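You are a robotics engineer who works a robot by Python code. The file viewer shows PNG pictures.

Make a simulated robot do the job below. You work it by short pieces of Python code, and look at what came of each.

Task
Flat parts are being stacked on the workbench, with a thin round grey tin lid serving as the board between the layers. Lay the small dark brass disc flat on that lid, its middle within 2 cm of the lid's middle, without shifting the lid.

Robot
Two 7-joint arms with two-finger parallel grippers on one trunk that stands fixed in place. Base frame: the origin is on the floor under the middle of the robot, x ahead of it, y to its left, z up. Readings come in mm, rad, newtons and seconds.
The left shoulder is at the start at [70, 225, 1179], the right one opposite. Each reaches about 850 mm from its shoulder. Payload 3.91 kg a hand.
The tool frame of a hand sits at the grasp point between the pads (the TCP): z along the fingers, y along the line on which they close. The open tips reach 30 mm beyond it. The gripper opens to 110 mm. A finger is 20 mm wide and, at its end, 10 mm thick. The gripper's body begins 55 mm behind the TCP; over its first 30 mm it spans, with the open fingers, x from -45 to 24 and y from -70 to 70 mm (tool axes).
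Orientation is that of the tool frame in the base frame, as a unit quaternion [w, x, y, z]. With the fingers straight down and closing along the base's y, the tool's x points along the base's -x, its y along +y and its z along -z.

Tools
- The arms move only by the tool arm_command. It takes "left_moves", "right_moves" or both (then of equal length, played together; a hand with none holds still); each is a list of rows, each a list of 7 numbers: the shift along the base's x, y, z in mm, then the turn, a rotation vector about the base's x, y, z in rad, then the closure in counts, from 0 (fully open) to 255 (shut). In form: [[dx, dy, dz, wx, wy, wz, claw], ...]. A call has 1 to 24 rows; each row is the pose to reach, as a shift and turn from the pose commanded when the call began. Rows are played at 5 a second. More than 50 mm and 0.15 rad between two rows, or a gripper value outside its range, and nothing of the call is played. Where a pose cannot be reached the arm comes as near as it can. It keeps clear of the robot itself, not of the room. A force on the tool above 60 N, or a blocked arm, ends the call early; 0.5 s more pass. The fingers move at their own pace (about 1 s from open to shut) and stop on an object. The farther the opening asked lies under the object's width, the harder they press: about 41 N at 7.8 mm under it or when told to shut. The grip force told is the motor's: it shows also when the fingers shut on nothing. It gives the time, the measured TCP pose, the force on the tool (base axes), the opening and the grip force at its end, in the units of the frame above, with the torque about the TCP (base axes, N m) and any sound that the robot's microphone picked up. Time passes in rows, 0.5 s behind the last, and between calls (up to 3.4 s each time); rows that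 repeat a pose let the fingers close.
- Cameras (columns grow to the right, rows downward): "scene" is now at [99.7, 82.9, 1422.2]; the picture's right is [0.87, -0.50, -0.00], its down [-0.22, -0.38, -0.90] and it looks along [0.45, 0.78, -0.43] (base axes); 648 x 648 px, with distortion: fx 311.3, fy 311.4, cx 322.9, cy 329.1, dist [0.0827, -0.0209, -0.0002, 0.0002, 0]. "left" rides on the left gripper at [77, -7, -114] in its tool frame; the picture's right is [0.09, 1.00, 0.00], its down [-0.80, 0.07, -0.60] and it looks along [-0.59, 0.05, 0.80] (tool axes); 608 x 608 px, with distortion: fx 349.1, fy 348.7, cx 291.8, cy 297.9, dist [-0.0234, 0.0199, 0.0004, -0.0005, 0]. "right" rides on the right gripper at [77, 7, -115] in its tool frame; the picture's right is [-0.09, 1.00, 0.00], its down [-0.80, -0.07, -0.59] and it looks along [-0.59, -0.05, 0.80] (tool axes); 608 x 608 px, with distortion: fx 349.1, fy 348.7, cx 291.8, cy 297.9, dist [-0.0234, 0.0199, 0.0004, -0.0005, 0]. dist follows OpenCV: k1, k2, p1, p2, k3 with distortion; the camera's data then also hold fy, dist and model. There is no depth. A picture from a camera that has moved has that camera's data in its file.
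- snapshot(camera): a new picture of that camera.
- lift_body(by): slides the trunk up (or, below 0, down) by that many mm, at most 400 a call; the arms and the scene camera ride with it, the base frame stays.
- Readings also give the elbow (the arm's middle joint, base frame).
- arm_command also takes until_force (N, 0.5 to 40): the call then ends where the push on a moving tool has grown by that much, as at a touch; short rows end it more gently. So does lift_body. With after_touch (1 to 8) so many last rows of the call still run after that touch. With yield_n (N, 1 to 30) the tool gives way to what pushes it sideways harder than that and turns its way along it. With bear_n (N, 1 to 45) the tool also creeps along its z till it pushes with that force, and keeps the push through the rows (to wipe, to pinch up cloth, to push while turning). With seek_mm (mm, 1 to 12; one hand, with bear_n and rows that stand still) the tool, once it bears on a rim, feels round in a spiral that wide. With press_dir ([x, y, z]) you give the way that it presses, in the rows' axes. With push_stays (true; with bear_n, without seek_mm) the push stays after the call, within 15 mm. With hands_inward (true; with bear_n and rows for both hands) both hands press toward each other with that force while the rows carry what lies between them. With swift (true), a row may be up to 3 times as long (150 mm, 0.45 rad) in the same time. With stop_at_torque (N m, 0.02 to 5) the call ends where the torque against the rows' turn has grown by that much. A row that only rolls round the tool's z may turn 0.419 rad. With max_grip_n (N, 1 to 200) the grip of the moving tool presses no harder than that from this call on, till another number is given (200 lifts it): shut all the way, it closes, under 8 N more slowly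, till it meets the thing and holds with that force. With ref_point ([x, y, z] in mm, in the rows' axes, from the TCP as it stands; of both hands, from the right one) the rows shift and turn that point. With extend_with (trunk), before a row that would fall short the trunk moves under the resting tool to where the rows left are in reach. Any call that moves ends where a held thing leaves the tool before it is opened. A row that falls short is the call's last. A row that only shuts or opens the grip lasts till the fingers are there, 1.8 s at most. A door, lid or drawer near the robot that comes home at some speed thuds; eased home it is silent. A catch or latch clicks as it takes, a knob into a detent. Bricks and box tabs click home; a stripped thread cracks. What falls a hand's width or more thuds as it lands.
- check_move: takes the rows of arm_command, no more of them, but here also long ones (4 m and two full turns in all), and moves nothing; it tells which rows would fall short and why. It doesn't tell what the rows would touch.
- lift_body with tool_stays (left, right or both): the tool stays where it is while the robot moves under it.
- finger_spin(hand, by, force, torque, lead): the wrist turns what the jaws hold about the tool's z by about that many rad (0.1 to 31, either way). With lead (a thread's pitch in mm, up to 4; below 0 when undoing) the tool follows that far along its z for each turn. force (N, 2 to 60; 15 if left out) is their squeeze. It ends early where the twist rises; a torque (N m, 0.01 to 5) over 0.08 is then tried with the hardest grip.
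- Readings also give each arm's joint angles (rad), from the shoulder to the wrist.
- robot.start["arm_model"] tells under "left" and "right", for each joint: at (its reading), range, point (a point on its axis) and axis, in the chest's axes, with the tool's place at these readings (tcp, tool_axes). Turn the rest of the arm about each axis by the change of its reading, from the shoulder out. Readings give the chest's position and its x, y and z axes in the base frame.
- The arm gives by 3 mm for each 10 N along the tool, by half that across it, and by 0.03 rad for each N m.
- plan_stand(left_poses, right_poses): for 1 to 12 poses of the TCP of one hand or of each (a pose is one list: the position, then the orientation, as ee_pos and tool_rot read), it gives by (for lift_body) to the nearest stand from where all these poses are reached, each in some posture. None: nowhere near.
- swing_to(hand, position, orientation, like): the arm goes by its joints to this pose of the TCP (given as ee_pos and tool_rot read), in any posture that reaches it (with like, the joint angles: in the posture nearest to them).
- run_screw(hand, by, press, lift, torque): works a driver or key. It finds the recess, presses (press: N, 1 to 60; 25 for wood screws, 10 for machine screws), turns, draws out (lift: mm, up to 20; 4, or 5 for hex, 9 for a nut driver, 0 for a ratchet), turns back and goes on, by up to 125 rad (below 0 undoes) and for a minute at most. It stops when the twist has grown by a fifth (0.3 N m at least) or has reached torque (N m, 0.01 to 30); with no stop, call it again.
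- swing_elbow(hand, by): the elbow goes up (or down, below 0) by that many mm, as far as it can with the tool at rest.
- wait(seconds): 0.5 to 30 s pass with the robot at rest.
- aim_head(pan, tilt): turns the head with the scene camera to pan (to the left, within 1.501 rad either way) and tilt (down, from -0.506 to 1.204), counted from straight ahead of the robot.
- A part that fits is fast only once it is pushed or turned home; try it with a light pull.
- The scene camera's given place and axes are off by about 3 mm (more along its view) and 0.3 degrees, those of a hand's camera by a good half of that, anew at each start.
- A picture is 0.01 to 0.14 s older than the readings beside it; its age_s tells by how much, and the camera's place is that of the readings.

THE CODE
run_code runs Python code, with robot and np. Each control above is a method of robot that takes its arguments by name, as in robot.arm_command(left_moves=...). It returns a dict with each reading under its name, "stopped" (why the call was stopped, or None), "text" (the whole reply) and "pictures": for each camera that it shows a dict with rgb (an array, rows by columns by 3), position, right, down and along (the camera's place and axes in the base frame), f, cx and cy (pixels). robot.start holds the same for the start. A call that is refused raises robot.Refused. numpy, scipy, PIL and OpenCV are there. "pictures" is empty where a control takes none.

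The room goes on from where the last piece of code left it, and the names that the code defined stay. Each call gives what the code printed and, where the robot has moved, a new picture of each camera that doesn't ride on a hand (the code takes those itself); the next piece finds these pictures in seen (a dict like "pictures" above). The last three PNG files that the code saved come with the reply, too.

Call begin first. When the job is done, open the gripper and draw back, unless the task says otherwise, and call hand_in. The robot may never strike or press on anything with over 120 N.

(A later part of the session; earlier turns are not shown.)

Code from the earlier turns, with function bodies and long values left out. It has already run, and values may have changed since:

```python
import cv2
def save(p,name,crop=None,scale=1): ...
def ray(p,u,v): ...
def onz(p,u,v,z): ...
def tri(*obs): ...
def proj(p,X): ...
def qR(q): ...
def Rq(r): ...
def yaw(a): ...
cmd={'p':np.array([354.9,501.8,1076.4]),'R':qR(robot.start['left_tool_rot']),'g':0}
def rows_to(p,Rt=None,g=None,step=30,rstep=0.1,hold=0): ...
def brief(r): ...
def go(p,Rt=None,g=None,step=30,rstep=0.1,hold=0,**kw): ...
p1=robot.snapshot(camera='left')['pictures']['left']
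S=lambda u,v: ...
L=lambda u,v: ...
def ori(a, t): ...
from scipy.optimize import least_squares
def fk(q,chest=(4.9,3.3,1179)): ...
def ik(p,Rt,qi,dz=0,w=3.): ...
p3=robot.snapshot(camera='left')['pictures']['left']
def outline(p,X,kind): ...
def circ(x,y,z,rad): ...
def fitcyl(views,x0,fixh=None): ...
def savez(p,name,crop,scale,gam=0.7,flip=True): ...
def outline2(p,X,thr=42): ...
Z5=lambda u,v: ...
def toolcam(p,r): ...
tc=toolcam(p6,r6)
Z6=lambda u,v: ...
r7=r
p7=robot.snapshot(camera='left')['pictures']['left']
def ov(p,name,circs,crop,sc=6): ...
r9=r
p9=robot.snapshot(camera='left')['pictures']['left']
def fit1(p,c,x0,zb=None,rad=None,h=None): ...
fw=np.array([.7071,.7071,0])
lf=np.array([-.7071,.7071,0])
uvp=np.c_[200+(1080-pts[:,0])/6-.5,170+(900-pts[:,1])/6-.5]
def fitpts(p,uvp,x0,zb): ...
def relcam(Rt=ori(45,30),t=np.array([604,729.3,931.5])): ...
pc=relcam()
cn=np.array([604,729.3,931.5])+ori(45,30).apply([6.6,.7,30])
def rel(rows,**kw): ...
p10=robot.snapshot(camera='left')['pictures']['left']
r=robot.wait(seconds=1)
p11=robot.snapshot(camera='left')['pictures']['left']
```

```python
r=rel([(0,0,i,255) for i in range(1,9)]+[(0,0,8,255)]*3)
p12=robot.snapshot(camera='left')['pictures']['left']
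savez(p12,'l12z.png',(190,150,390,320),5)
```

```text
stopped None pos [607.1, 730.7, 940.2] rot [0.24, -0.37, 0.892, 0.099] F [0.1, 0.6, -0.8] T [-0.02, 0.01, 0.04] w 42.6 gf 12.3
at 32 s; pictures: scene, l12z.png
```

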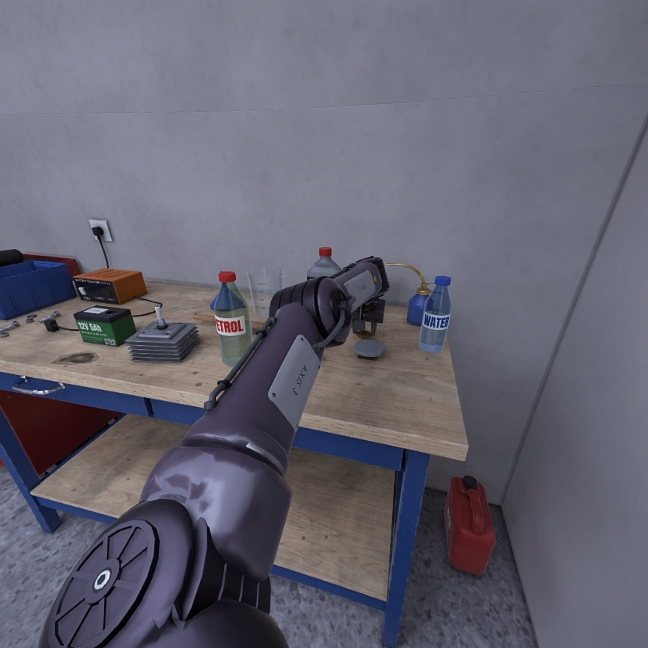

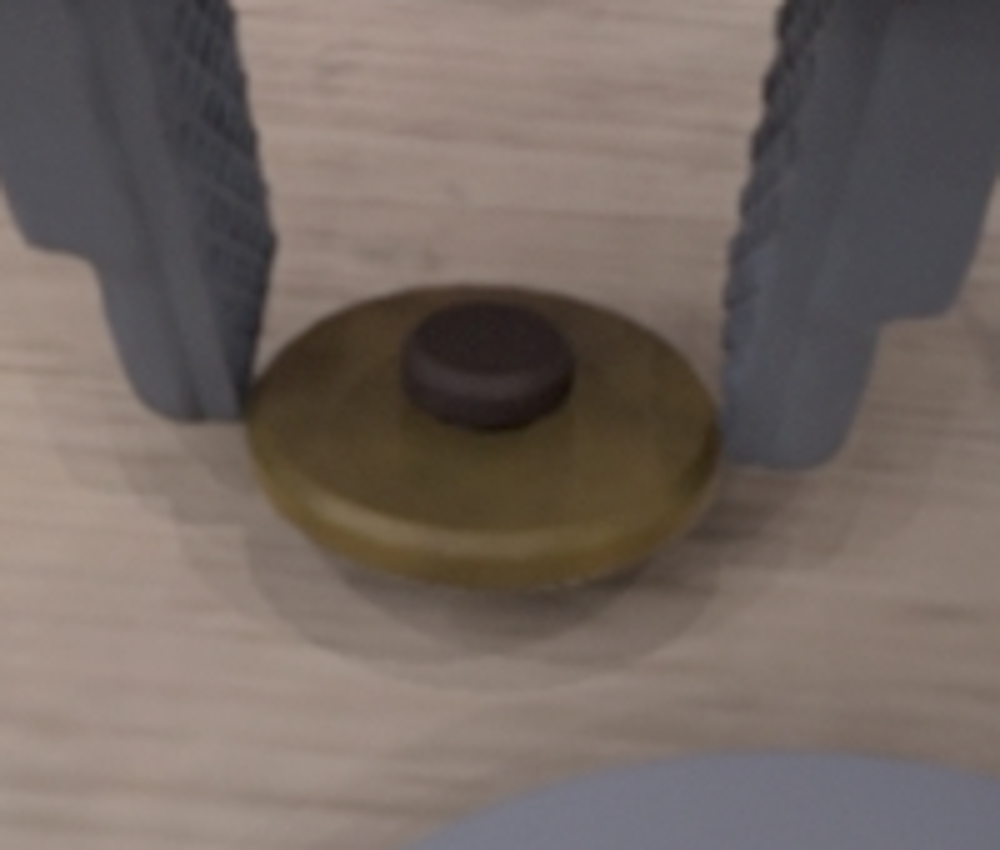

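```python
r=rel([(0,0,3*i,255) for i in range(1,11)])
d=np.array([566.5,653,0])-np.array([606.6,731.4,0])
ss=[(1-np.cos(np.pi*i/18))/2 for i in range(1,19)]+[1,1]
r=rel([(d[0]*s,d[1]*s,0,255) for s in ss]); r13=r
p13=robot.snapshot(camera='left')['pictures']['left']
savez(p13,'l13z.png',(170,100,410,320),4)
```

```text
stopped None pos [606.8, 731.7, 969.6] rot [0.24, -0.37, 0.892, 0.099] F [0.9, -0.1, -0.5] T [-0.01, -0.01, 0.01] w 42.6 gf 12.9
stopped None pos [566.5, 652.6, 970.1] rot [0.24, -0.37, 0.892, 0.099] F [0.0, 0.1, -0.7] T [0.02, -0.03, 0.03] w 42.6 gf 11.9
at 39 s; pictures: scene, l13z.png
```

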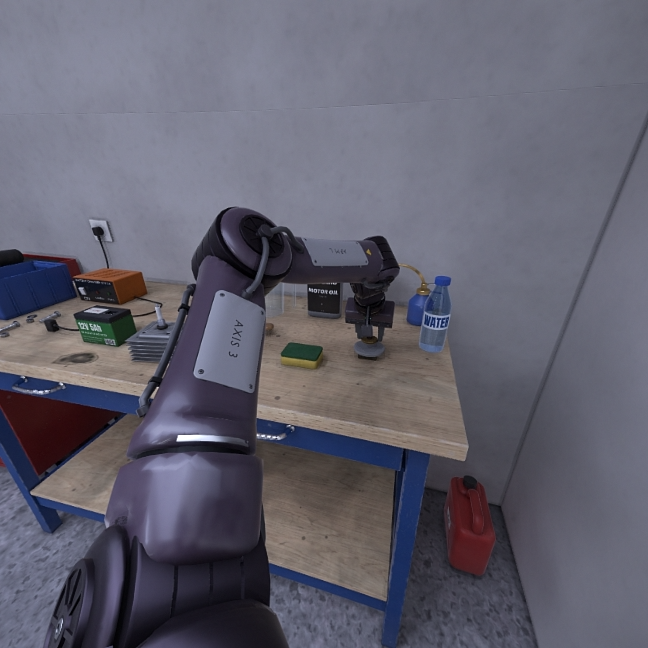

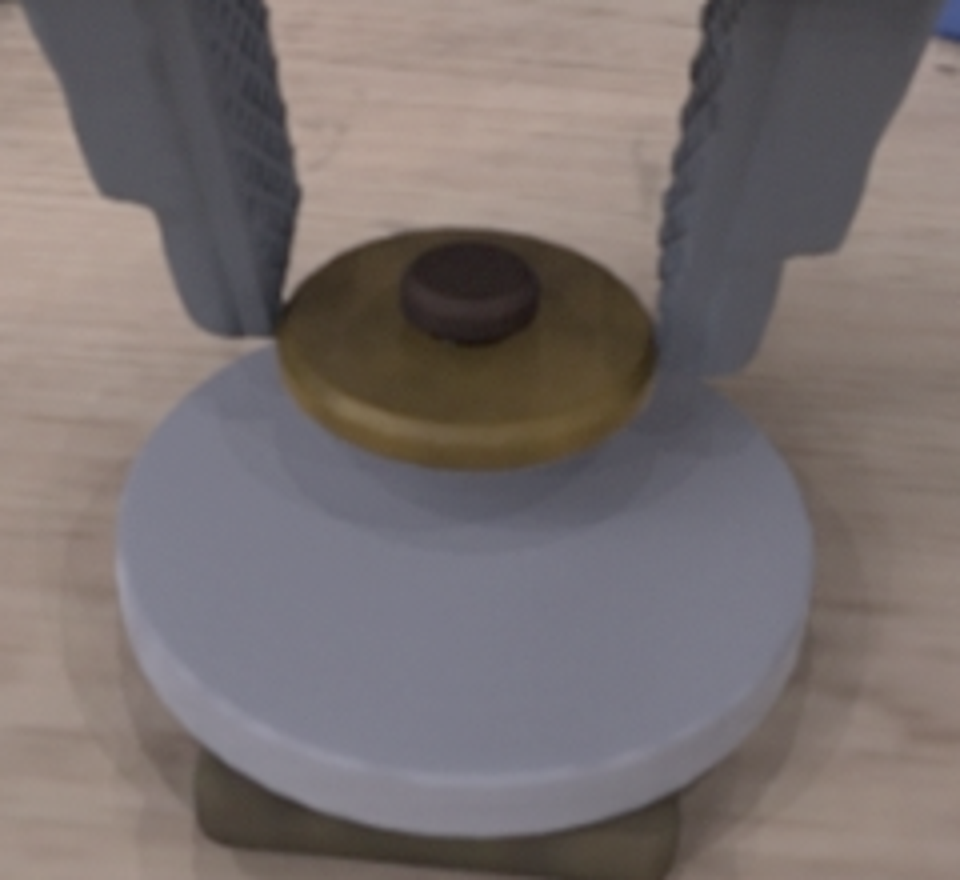

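```python
def fitc(p,uvp,x0,rad,h):
    def f(x):
        uv=proj(p,np.r_[circ(x[0],x[1],x[2],rad),circ(x[0],x[1],x[2]-h,rad)]).astype(np.float32)
        hull=cv2.convexHull(uv*10)
        return [cv2.pointPolygonTest(hull,(float(a*10),float(b*10)),True)/10 for a,b in uvp]
    s=least_squares(f,x0,diff_step=1e-4); return s.x,round(float(np.sqrt(np.mean(s.fun**2))),2)
U=lambda P:np.array([(170+(960-a)/4-.5,100+(880-b)/4-.5) for a,b in P])
lp=U([(116,555),(813,560),(480,836),(220,368),(150,440),(745,408),(792,480),(800,655),(740,745),(620,815),(300,802),(150,685)])
dp=U([(278,338),(657,348),(465,227),(480,470),(340,255),(600,265),(330,425),(610,432)])
pc=relcam(t=np.array(r13['left_ee_pos']))
a=fitc(pc,lp,[573,658,920],40.4,7);b=fitc(pc,dp,[573,658,944],21.3,3)
print(a,b,'fwd',(a[0]-b[0])@fw,'left',(a[0]-b[0])@lf)
```

```text
(array([572.53, 658.36, 921.56]), 0.51) (array([573.1 , 660.29, 944.26]), 0.48) fwd -1.7647509195296778 left -0.9621320410771982
at 39 s; pictures: none, as the robot has not moved
```

```python
d=-3.3*fw-0.9*lf
r=rel([(d[0]*min(1,i/3),d[1]*min(1,i/3),-2*i,255) for i in range(1,8)]+[(d[0],d[1],-14,255)]*3)
p14=robot.snapshot(camera='left')['pictures']['left']
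savez(p14,'l14z.png',(170,100,410,320),4)
r=rel([(0,0,-.4*i,255) for i in range(1,23)],until_force=2.0)
r=robot.wait(seconds=1); brief(r)
p15=robot.snapshot(camera='left')['pictures']['left']
savez(p15,'l15z.png',(170,100,410,320),4)
```

```text
stopped None pos [565.5, 649.5, 956.6] rot [0.24, -0.37, 0.892, 0.099] F [1.0, -0.1, -0.2] T [0.02, -0.03, 0.02] w 42.6 gf 11.9
stopped stopped in row 15 (left hand): the force on the tool changed by as much as was asked; the commanded pose now lies on the row's line, as far along as the tool got pos [562.7, 649.3, 951.6] rot [0.239, -0.37, 0.892, 0.099] F [-0.5, -0.2, -1.0] T [-0.03, -0.01, -0.03] w 42.6 gf 12.3
stopped None pos [562.8, 649.3, 951.8] rot [0.239, -0.37, 0.892, 0.099] F [0.3, 0.0, -0.7] T [-0.01, -0.01, 0.02] w 42.6 gf 11.9
at 45 s; pictures: scene, l14z.png, l15z.png
```

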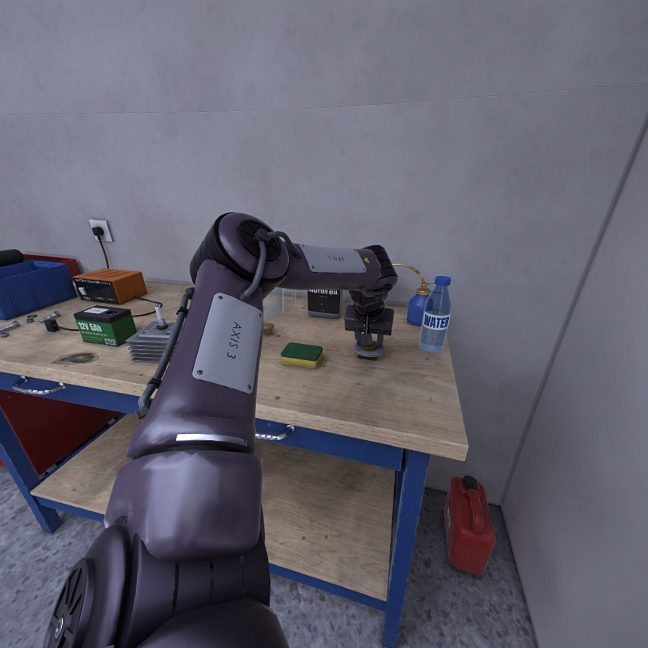

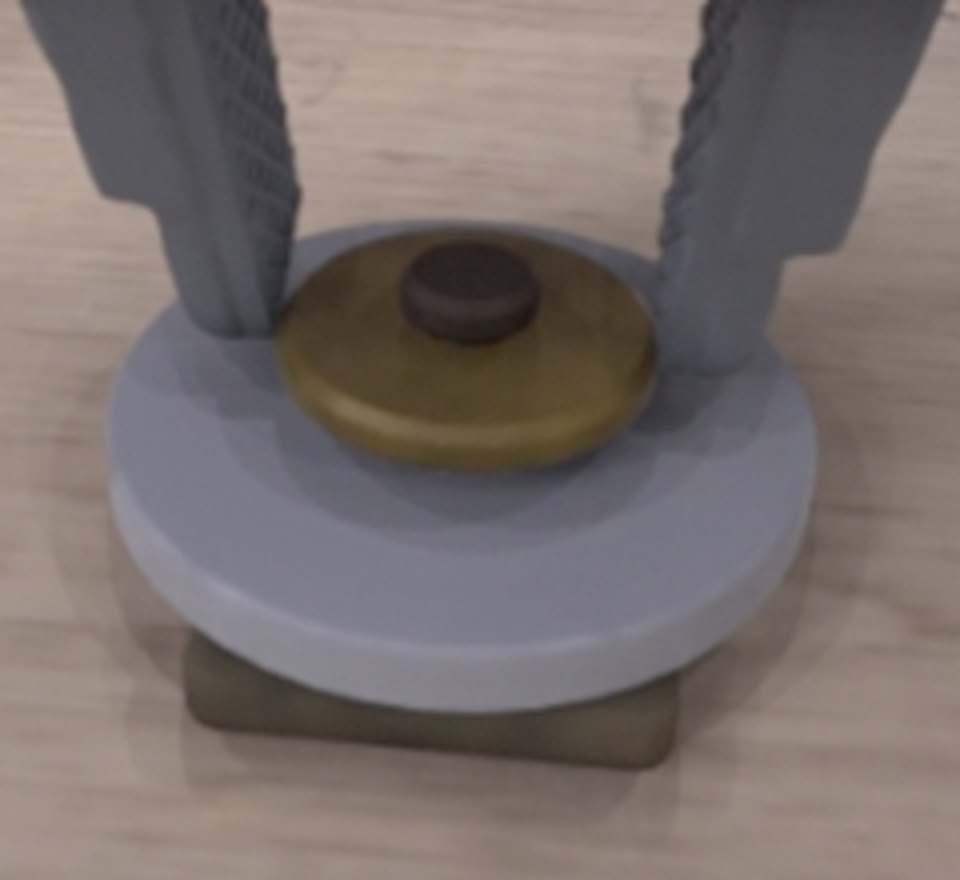

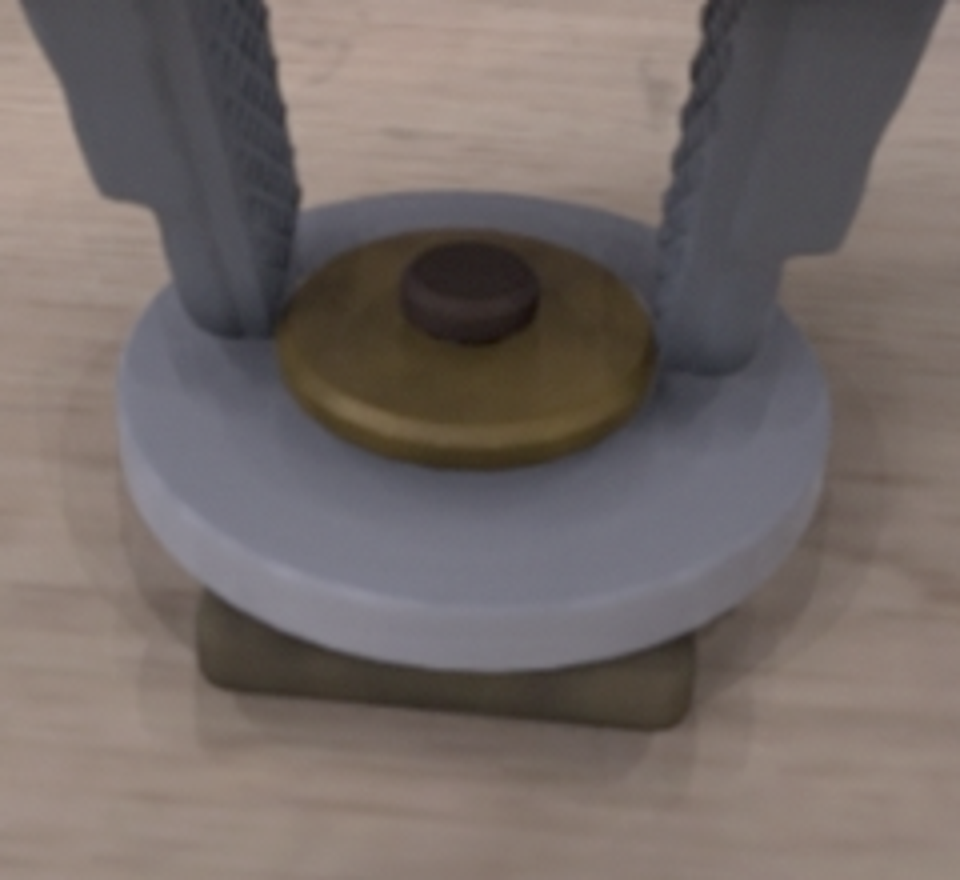

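```python
lp2=U([(117,405),(831,425),(480,670),(460,190),(140,325),(800,330),(810,510),(745,590),(620,650),(300,635),(150,530),(620,215),(330,200)])
pc=relcam(t=np.array([562.8,649.3,951.7]))
a=fitc(pc,lp2,[573,658,920],40.4,7);b=fitc(pc,dp,[573,658,926],21.3,3)
print(a,b,'fwd',(a[0]-b[0])@fw,'left',(a[0]-b[0])@lf,'dz',b[0][2]-a[0][2])
r=rel([(0,0,-.25*i,255) for i in range(1,9)],until_force=1.5)
r=robot.wait(seconds=1); brief(r)
p16=robot.snapshot(camera='left')['pictures']['left']
savez(p16,'l16z.png',(170,100,410,320),4)
```

```text
(array([571.71, 658.31, 920.13]), 0.63) (array([569.4 , 656.99, 925.86]), 0.48) fwd 2.5747245573898234 left -0.7036310366342096 dz 5.73917590788642
stopped stopped in row 6 (left hand): the force on the tool changed by as much as was asked; the commanded pose now lies on the row's line, as far along as the tool got pos [563.6, 648.6, 950.8] rot [0.237, -0.37, 0.893, 0.1] F [0.3, 0.6, 2.4] T [0.06, 0.04, -0.03] w 42.6 gf 11.9
stopped None pos [563.6, 648.5, 950.8] rot [0.237, -0.37, 0.893, 0.1] F [0.5, 0.7, 1.9] T [0.05, 0.03, -0.03] w 42.6 gf 12.2
at 48 s; pictures: scene, l16z.png
```

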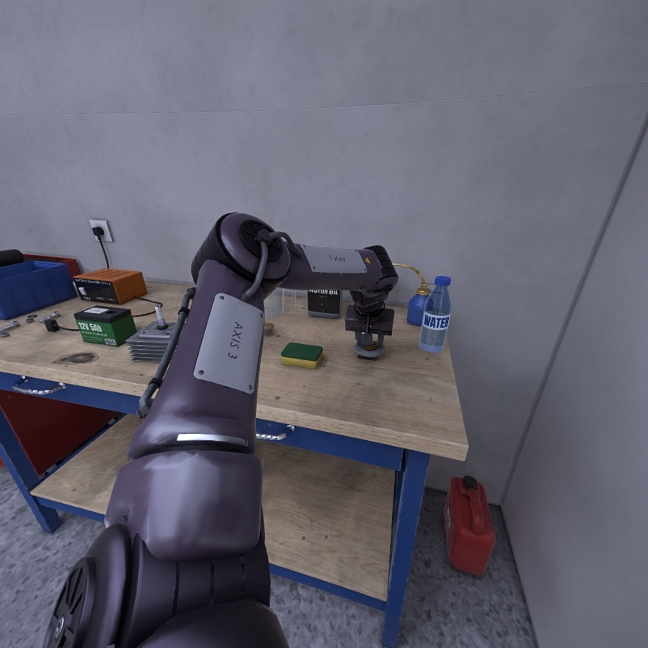

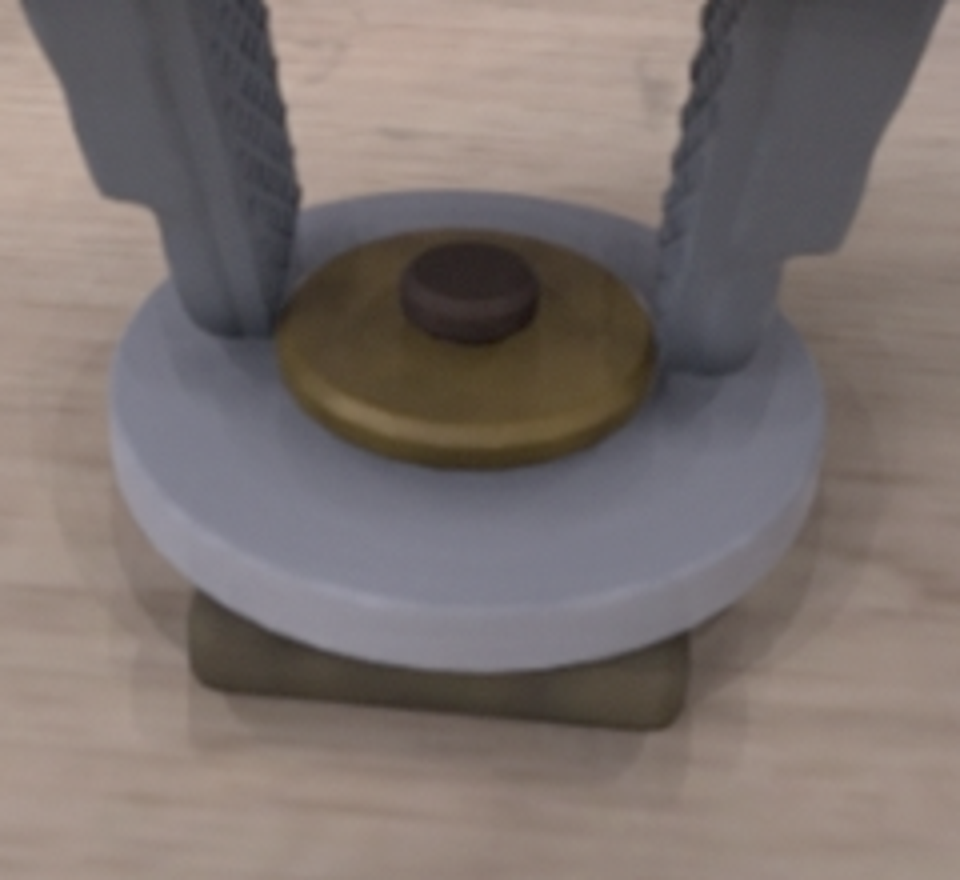

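```python
r=rel([(0,0,.4,255),(0,0,.6,146),(0,0,.8,146),(0,0,1,146),(0,0,1.3,138),(0,0,1.6,130),(0,0,2,130),(0,0,2,130),(0,0,2,130)])
p17=robot.snapshot(camera='left')['pictures']['left']
savez(p17,'l17z.png',(170,100,410,320),4)
```

```text
stopped None pos [564.8, 649.9, 954.2] rot [0.238, -0.369, 0.893, 0.099] F [0.4, 0.1, -0.2] T [0.0, -0.01, 0.0] w 53.7 gf 0.0
at 51 s; pictures: scene, l17z.png
```

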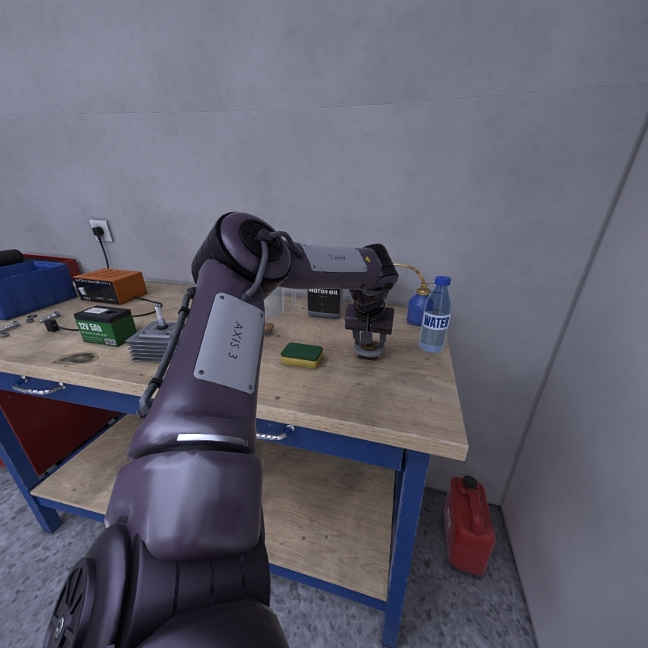

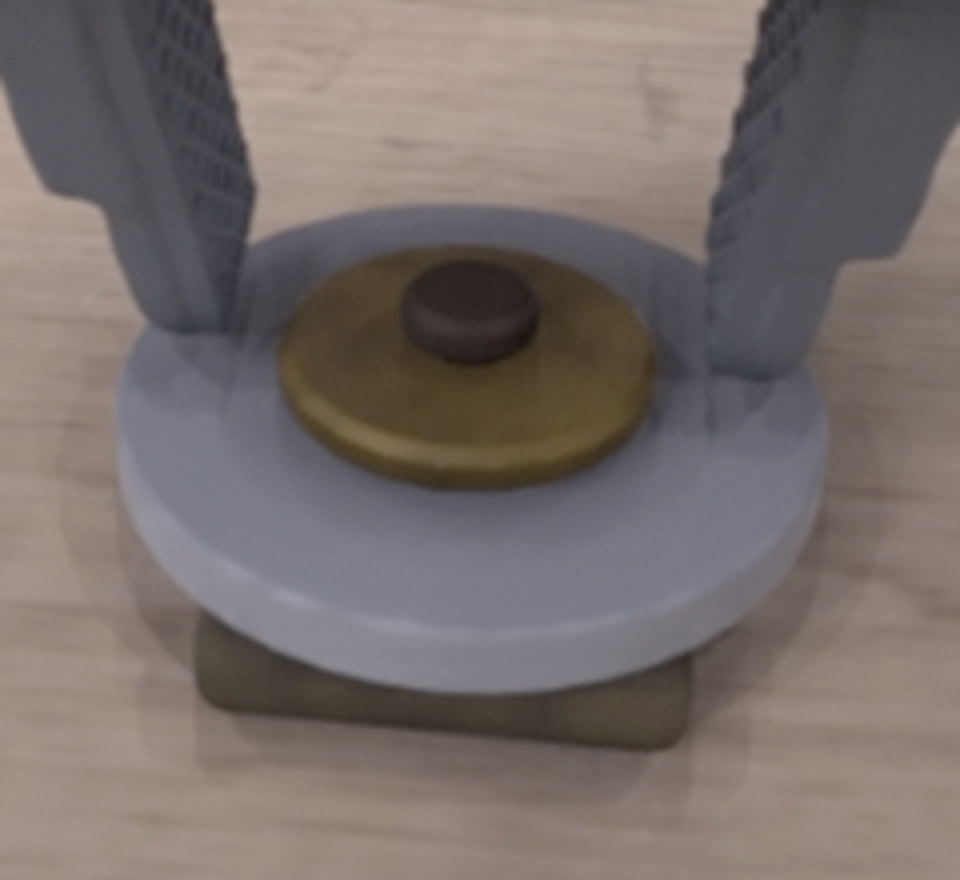

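```python
r=rel([(0,0,z,130) for z in (3,7,12,20,30,40,52)])
cmd['p']=np.array(r['left_ee_pos'])
r=go([533,649.5,1006.5],g=0,step=10,hold=4)
p18=robot.snapshot(camera='left')['pictures']['left']
savez(p18,'a.png',(170,75,340,260),5)
r=go([533,649.5,1076.5],step=20)
r=go([521,620,1075],yaw(50),hold=2)
r=robot.wait(seconds=2)
p19=robot.snapshot(camera='left')['pictures']['left']
save(p19,'l.png',crop=(200,170,340,340),scale=6)
# compare with the earlier pictures, aligned on the bench's wood grain
def compare(pa,pb):
    sift=cv2.SIFT_create(contrastThreshold=0.008)
    def feats(p):
        g=cv2.cvtColor(p['rgb'],cv2.COLOR_RGB2GRAY); m=np.zeros(g.shape,np.uint8); m[:215]=255
        m[(p['rgb'][...,0].astype(int)-p['rgb'][...,2])<12]=0; m=cv2.erode(m,np.ones((15,15),np.uint8))
        return sift.detectAndCompute(g,m)
    ka,da=feats(pa);kb,db=feats(pb)
    ms=[m for m,n in cv2.BFMatcher().knnMatch(da,db,k=2) if m.distance<.8*n.distance]
    d=np.array([onz(pb,*kb[m.trainIdx].pt,901)-onz(pa,*ka[m.queryIdx].pt,901) for m in ms])
    off=np.median(d,0)
    def lid(p):
        c=outline(p,[548,640,920],'lid'); return fit1(p,c,[573,658,913,40.4,7],zb=913,h=7)[0]
    a,b=lid(pa),lid(pb)
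    print(len(ms),'bench offset',off,'lid before',a,'after',b,'lid shift',b[:2]-a[:2]-off[:2]); return b
compare(p3,p18); b=compare(p1,p19)
x=fit1(p19,outline2(p19,[560,648,924]),[573,658,920,21,4],zb=920,h=4); print('disc',x,'from lid middle',np.linalg.norm(x[0][:2]-b[:2]))
```

```text
stopped None pos [565.1, 649.8, 1004.7] rot [0.238, -0.369, 0.893, 0.099] F [-0.7, -0.9, 0.1] T [0.0, -0.01, -0.02] w 53.7 gf 0.0
stopped None pos [534.9, 649.9, 1007.0] rot [0.24, -0.369, 0.892, 0.099] F [0.4, 0.1, 0.4] T [0.0, 0.02, 0.03] w 109.7 gf 0.1
stopped None pos [530.2, 648.7, 1076.4] rot [0.24, -0.369, 0.892, 0.099] F [0.3, 0.1, 0.3] T [-0.03, 0.03, 0.01] w 109.7 gf 0.1
stopped None pos [525.7, 631.0, 1074.7] rot [0.1, -0.406, 0.907, 0.043] F [-0.3, -0.2, -0.3] T [-0.02, 0.01, -0.01] w 109.7 gf 0.0
355 bench offset [ 1.65 -0.48  0.  ] lid before [570.8  657.05 913.    40.15   7.  ] after [572.41 656.5  913.    40.11   7.  ] lid shift [-0.04 -0.07]
277 bench offset [-0.76  2.04  0.  ] lid before [572.08 656.75 913.    40.37   7.  ] after [571.61 658.6  913.    40.37   7.  ] lid shift [ 0.28 -0.19]
disc (array([570.73, 658.2 , 920.  ,  21.14,   4.  ]), np.float64(0.2797509037330731)) from lid middle 0.9659927128445362
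at 60 s; pictures: scene, a.png, l.png
```

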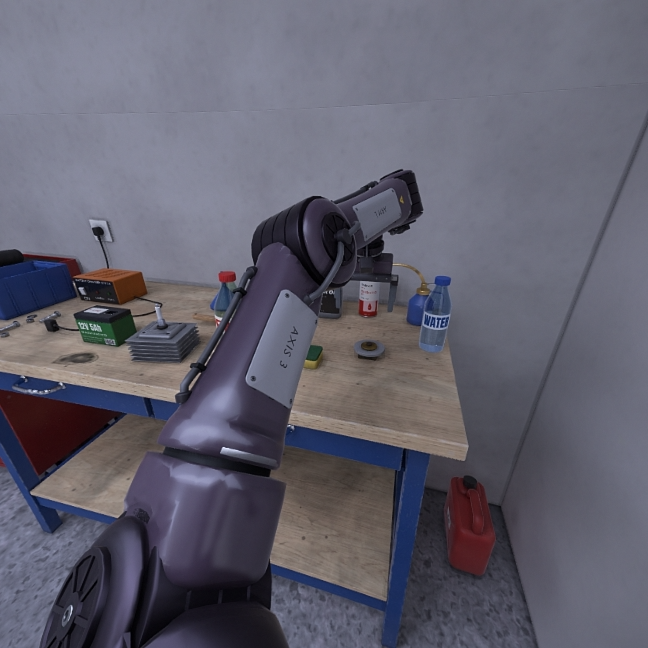

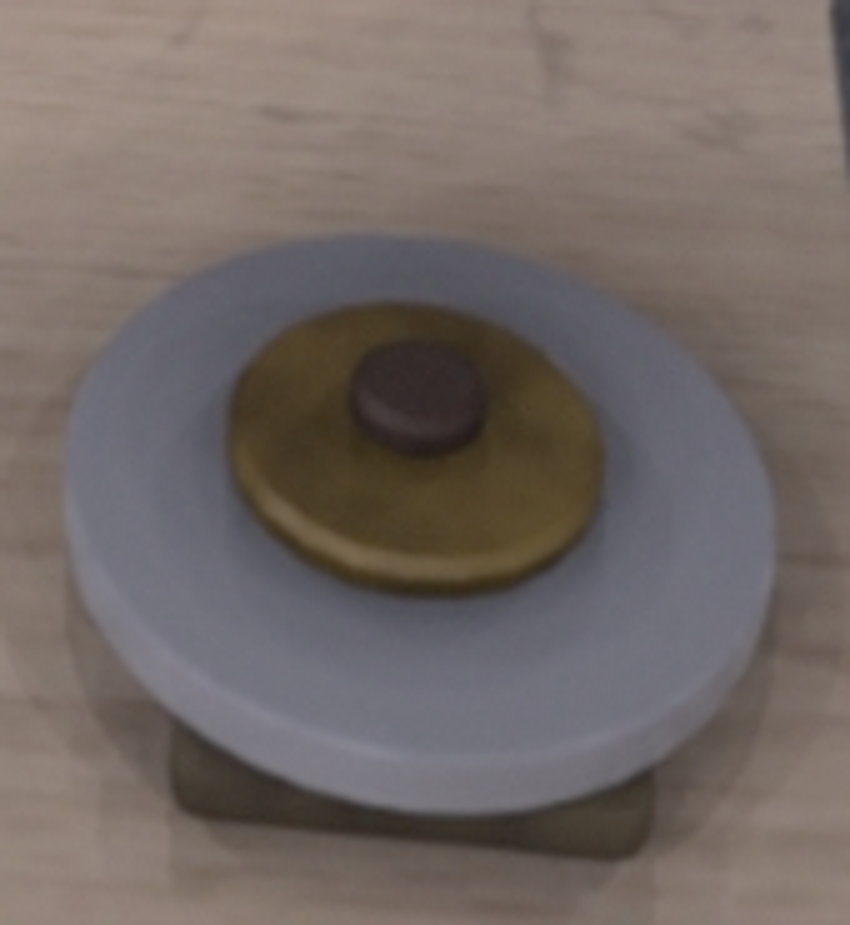

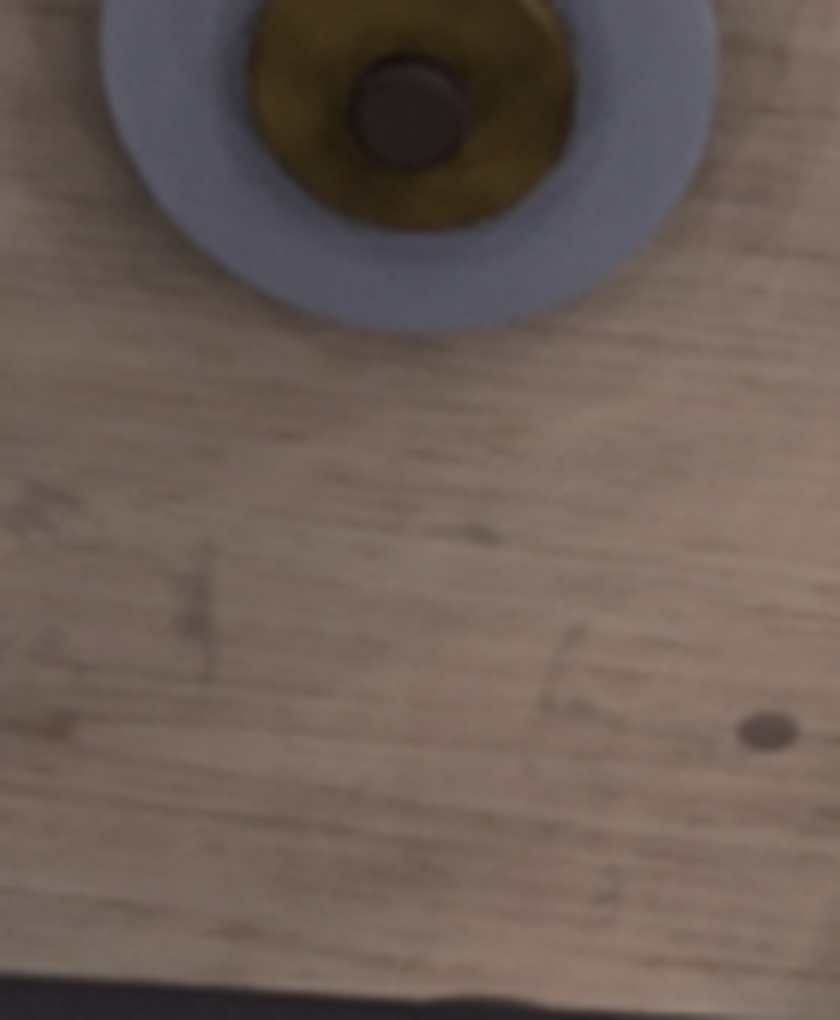

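```python
print(r['text'])
rows=[[-10.*i,-11.*i,0,0,0,0,0] for i in range(1,8)]
print(robot.check_move(left_moves=rows)['text'])
r=robot.arm_command(left_moves=rows); brief(r)
r=robot.wait(seconds=2)
save(robot.snapshot(camera='left')['pictures']['left'],'l.png',scale=1.5)
```

```text
clock: 60.1
left_ee_pos: [525.2, 630.9, 1074.3]
left_tool_rot: [0.1, -0.406, 0.907, 0.043]
left_contact_force: [-0.2, 0.1, -0.4]
left_mean force: [-0.08, -0.11, 0.01]
left_torque: [0.01, 0.04, 0.0]
left_width: 109.7
left_grip_force: 0.0
left_joint angles: [-0.737, 2.555, -0.04, 0.665, -1.253, 1.08, 2.222]
left_elbow: [251.5, 394.7, 1254.0]
right_ee_pos: [374.6, 22.5, 1092.9]
right_tool_rot: [-0.001, -0.001, 1.0, -0.001]
right_contact_force: [0.3, -0.4, 0.1]
right_mean force: [0.06, 0.08, 0.2]
right_torque: [-0.03, 0.02, -0.01]
right_width: 110.0
right_grip_force: 0.0
right_joint angles: [2.553, 0.15, -1.778, 1.656, -1.457, 0.96, 3.028]
right_elbow: [241.1, -253.6, 1326.8]
trunk travel left (down, up): [-578.0, 362.0]
chest position: [4.4, 1.9, 1081.8]
chest axes: [[1.0, 0.0, -0.0039], [0.0, 1.0, -0.0022], [0.0039, 0.0022, 1.0]]
head pan, tilt: [1.052, 0.445]
every row is in reach
stopped None pos [453.9, 552.1, 1073.9] rot [0.1, -0.406, 0.907, 0.043] F [-1.0, -0.7, 0.5] T [0.01, 0.0, -0.01] w 109.7 gf 0.1
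at 64 s; pictures: scene, l.png
```

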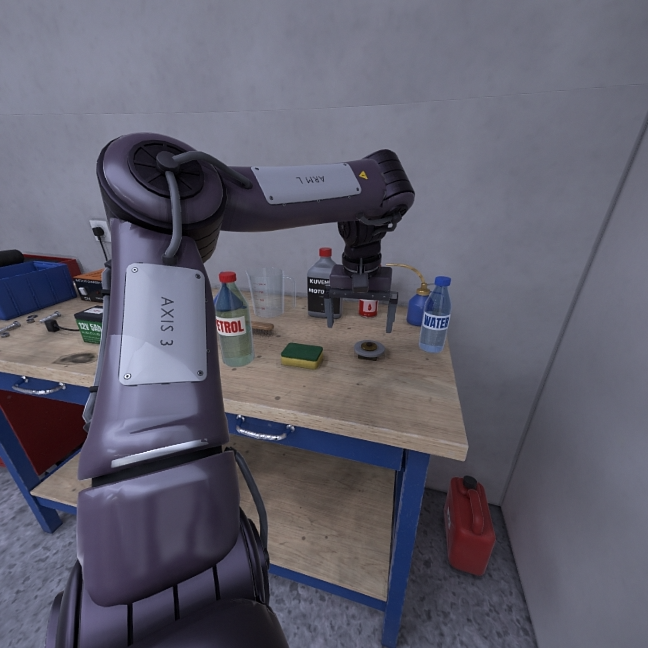

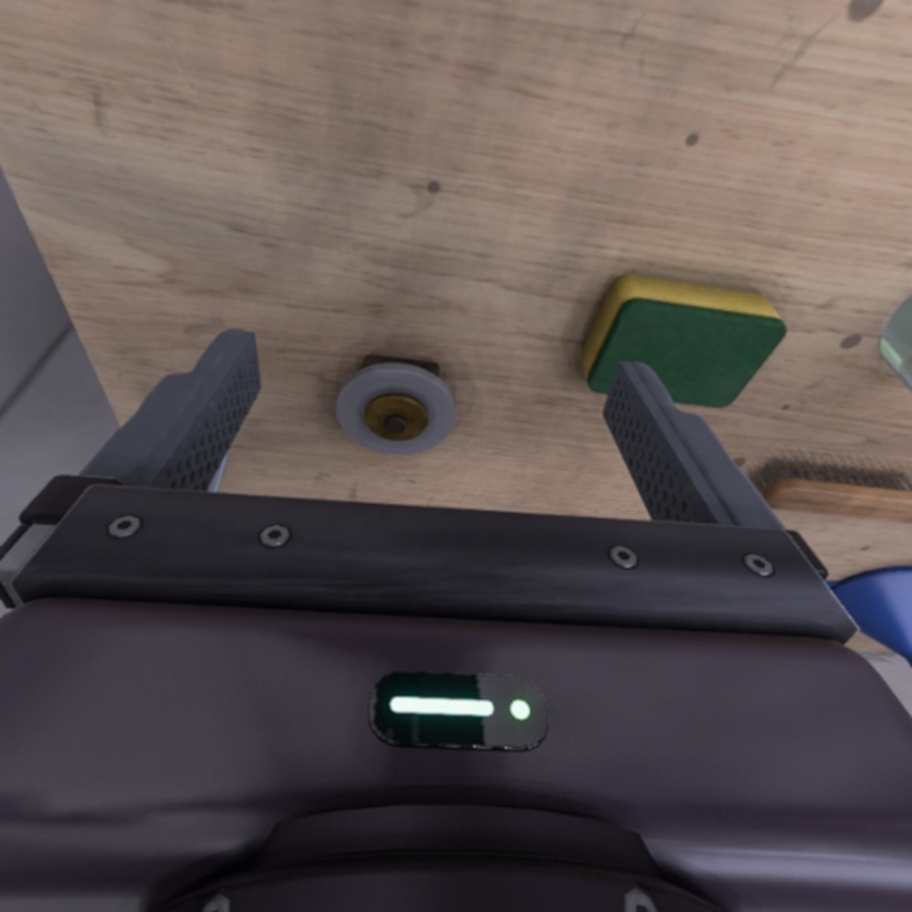

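Request:
hand_in()

```text
Handed in.
```

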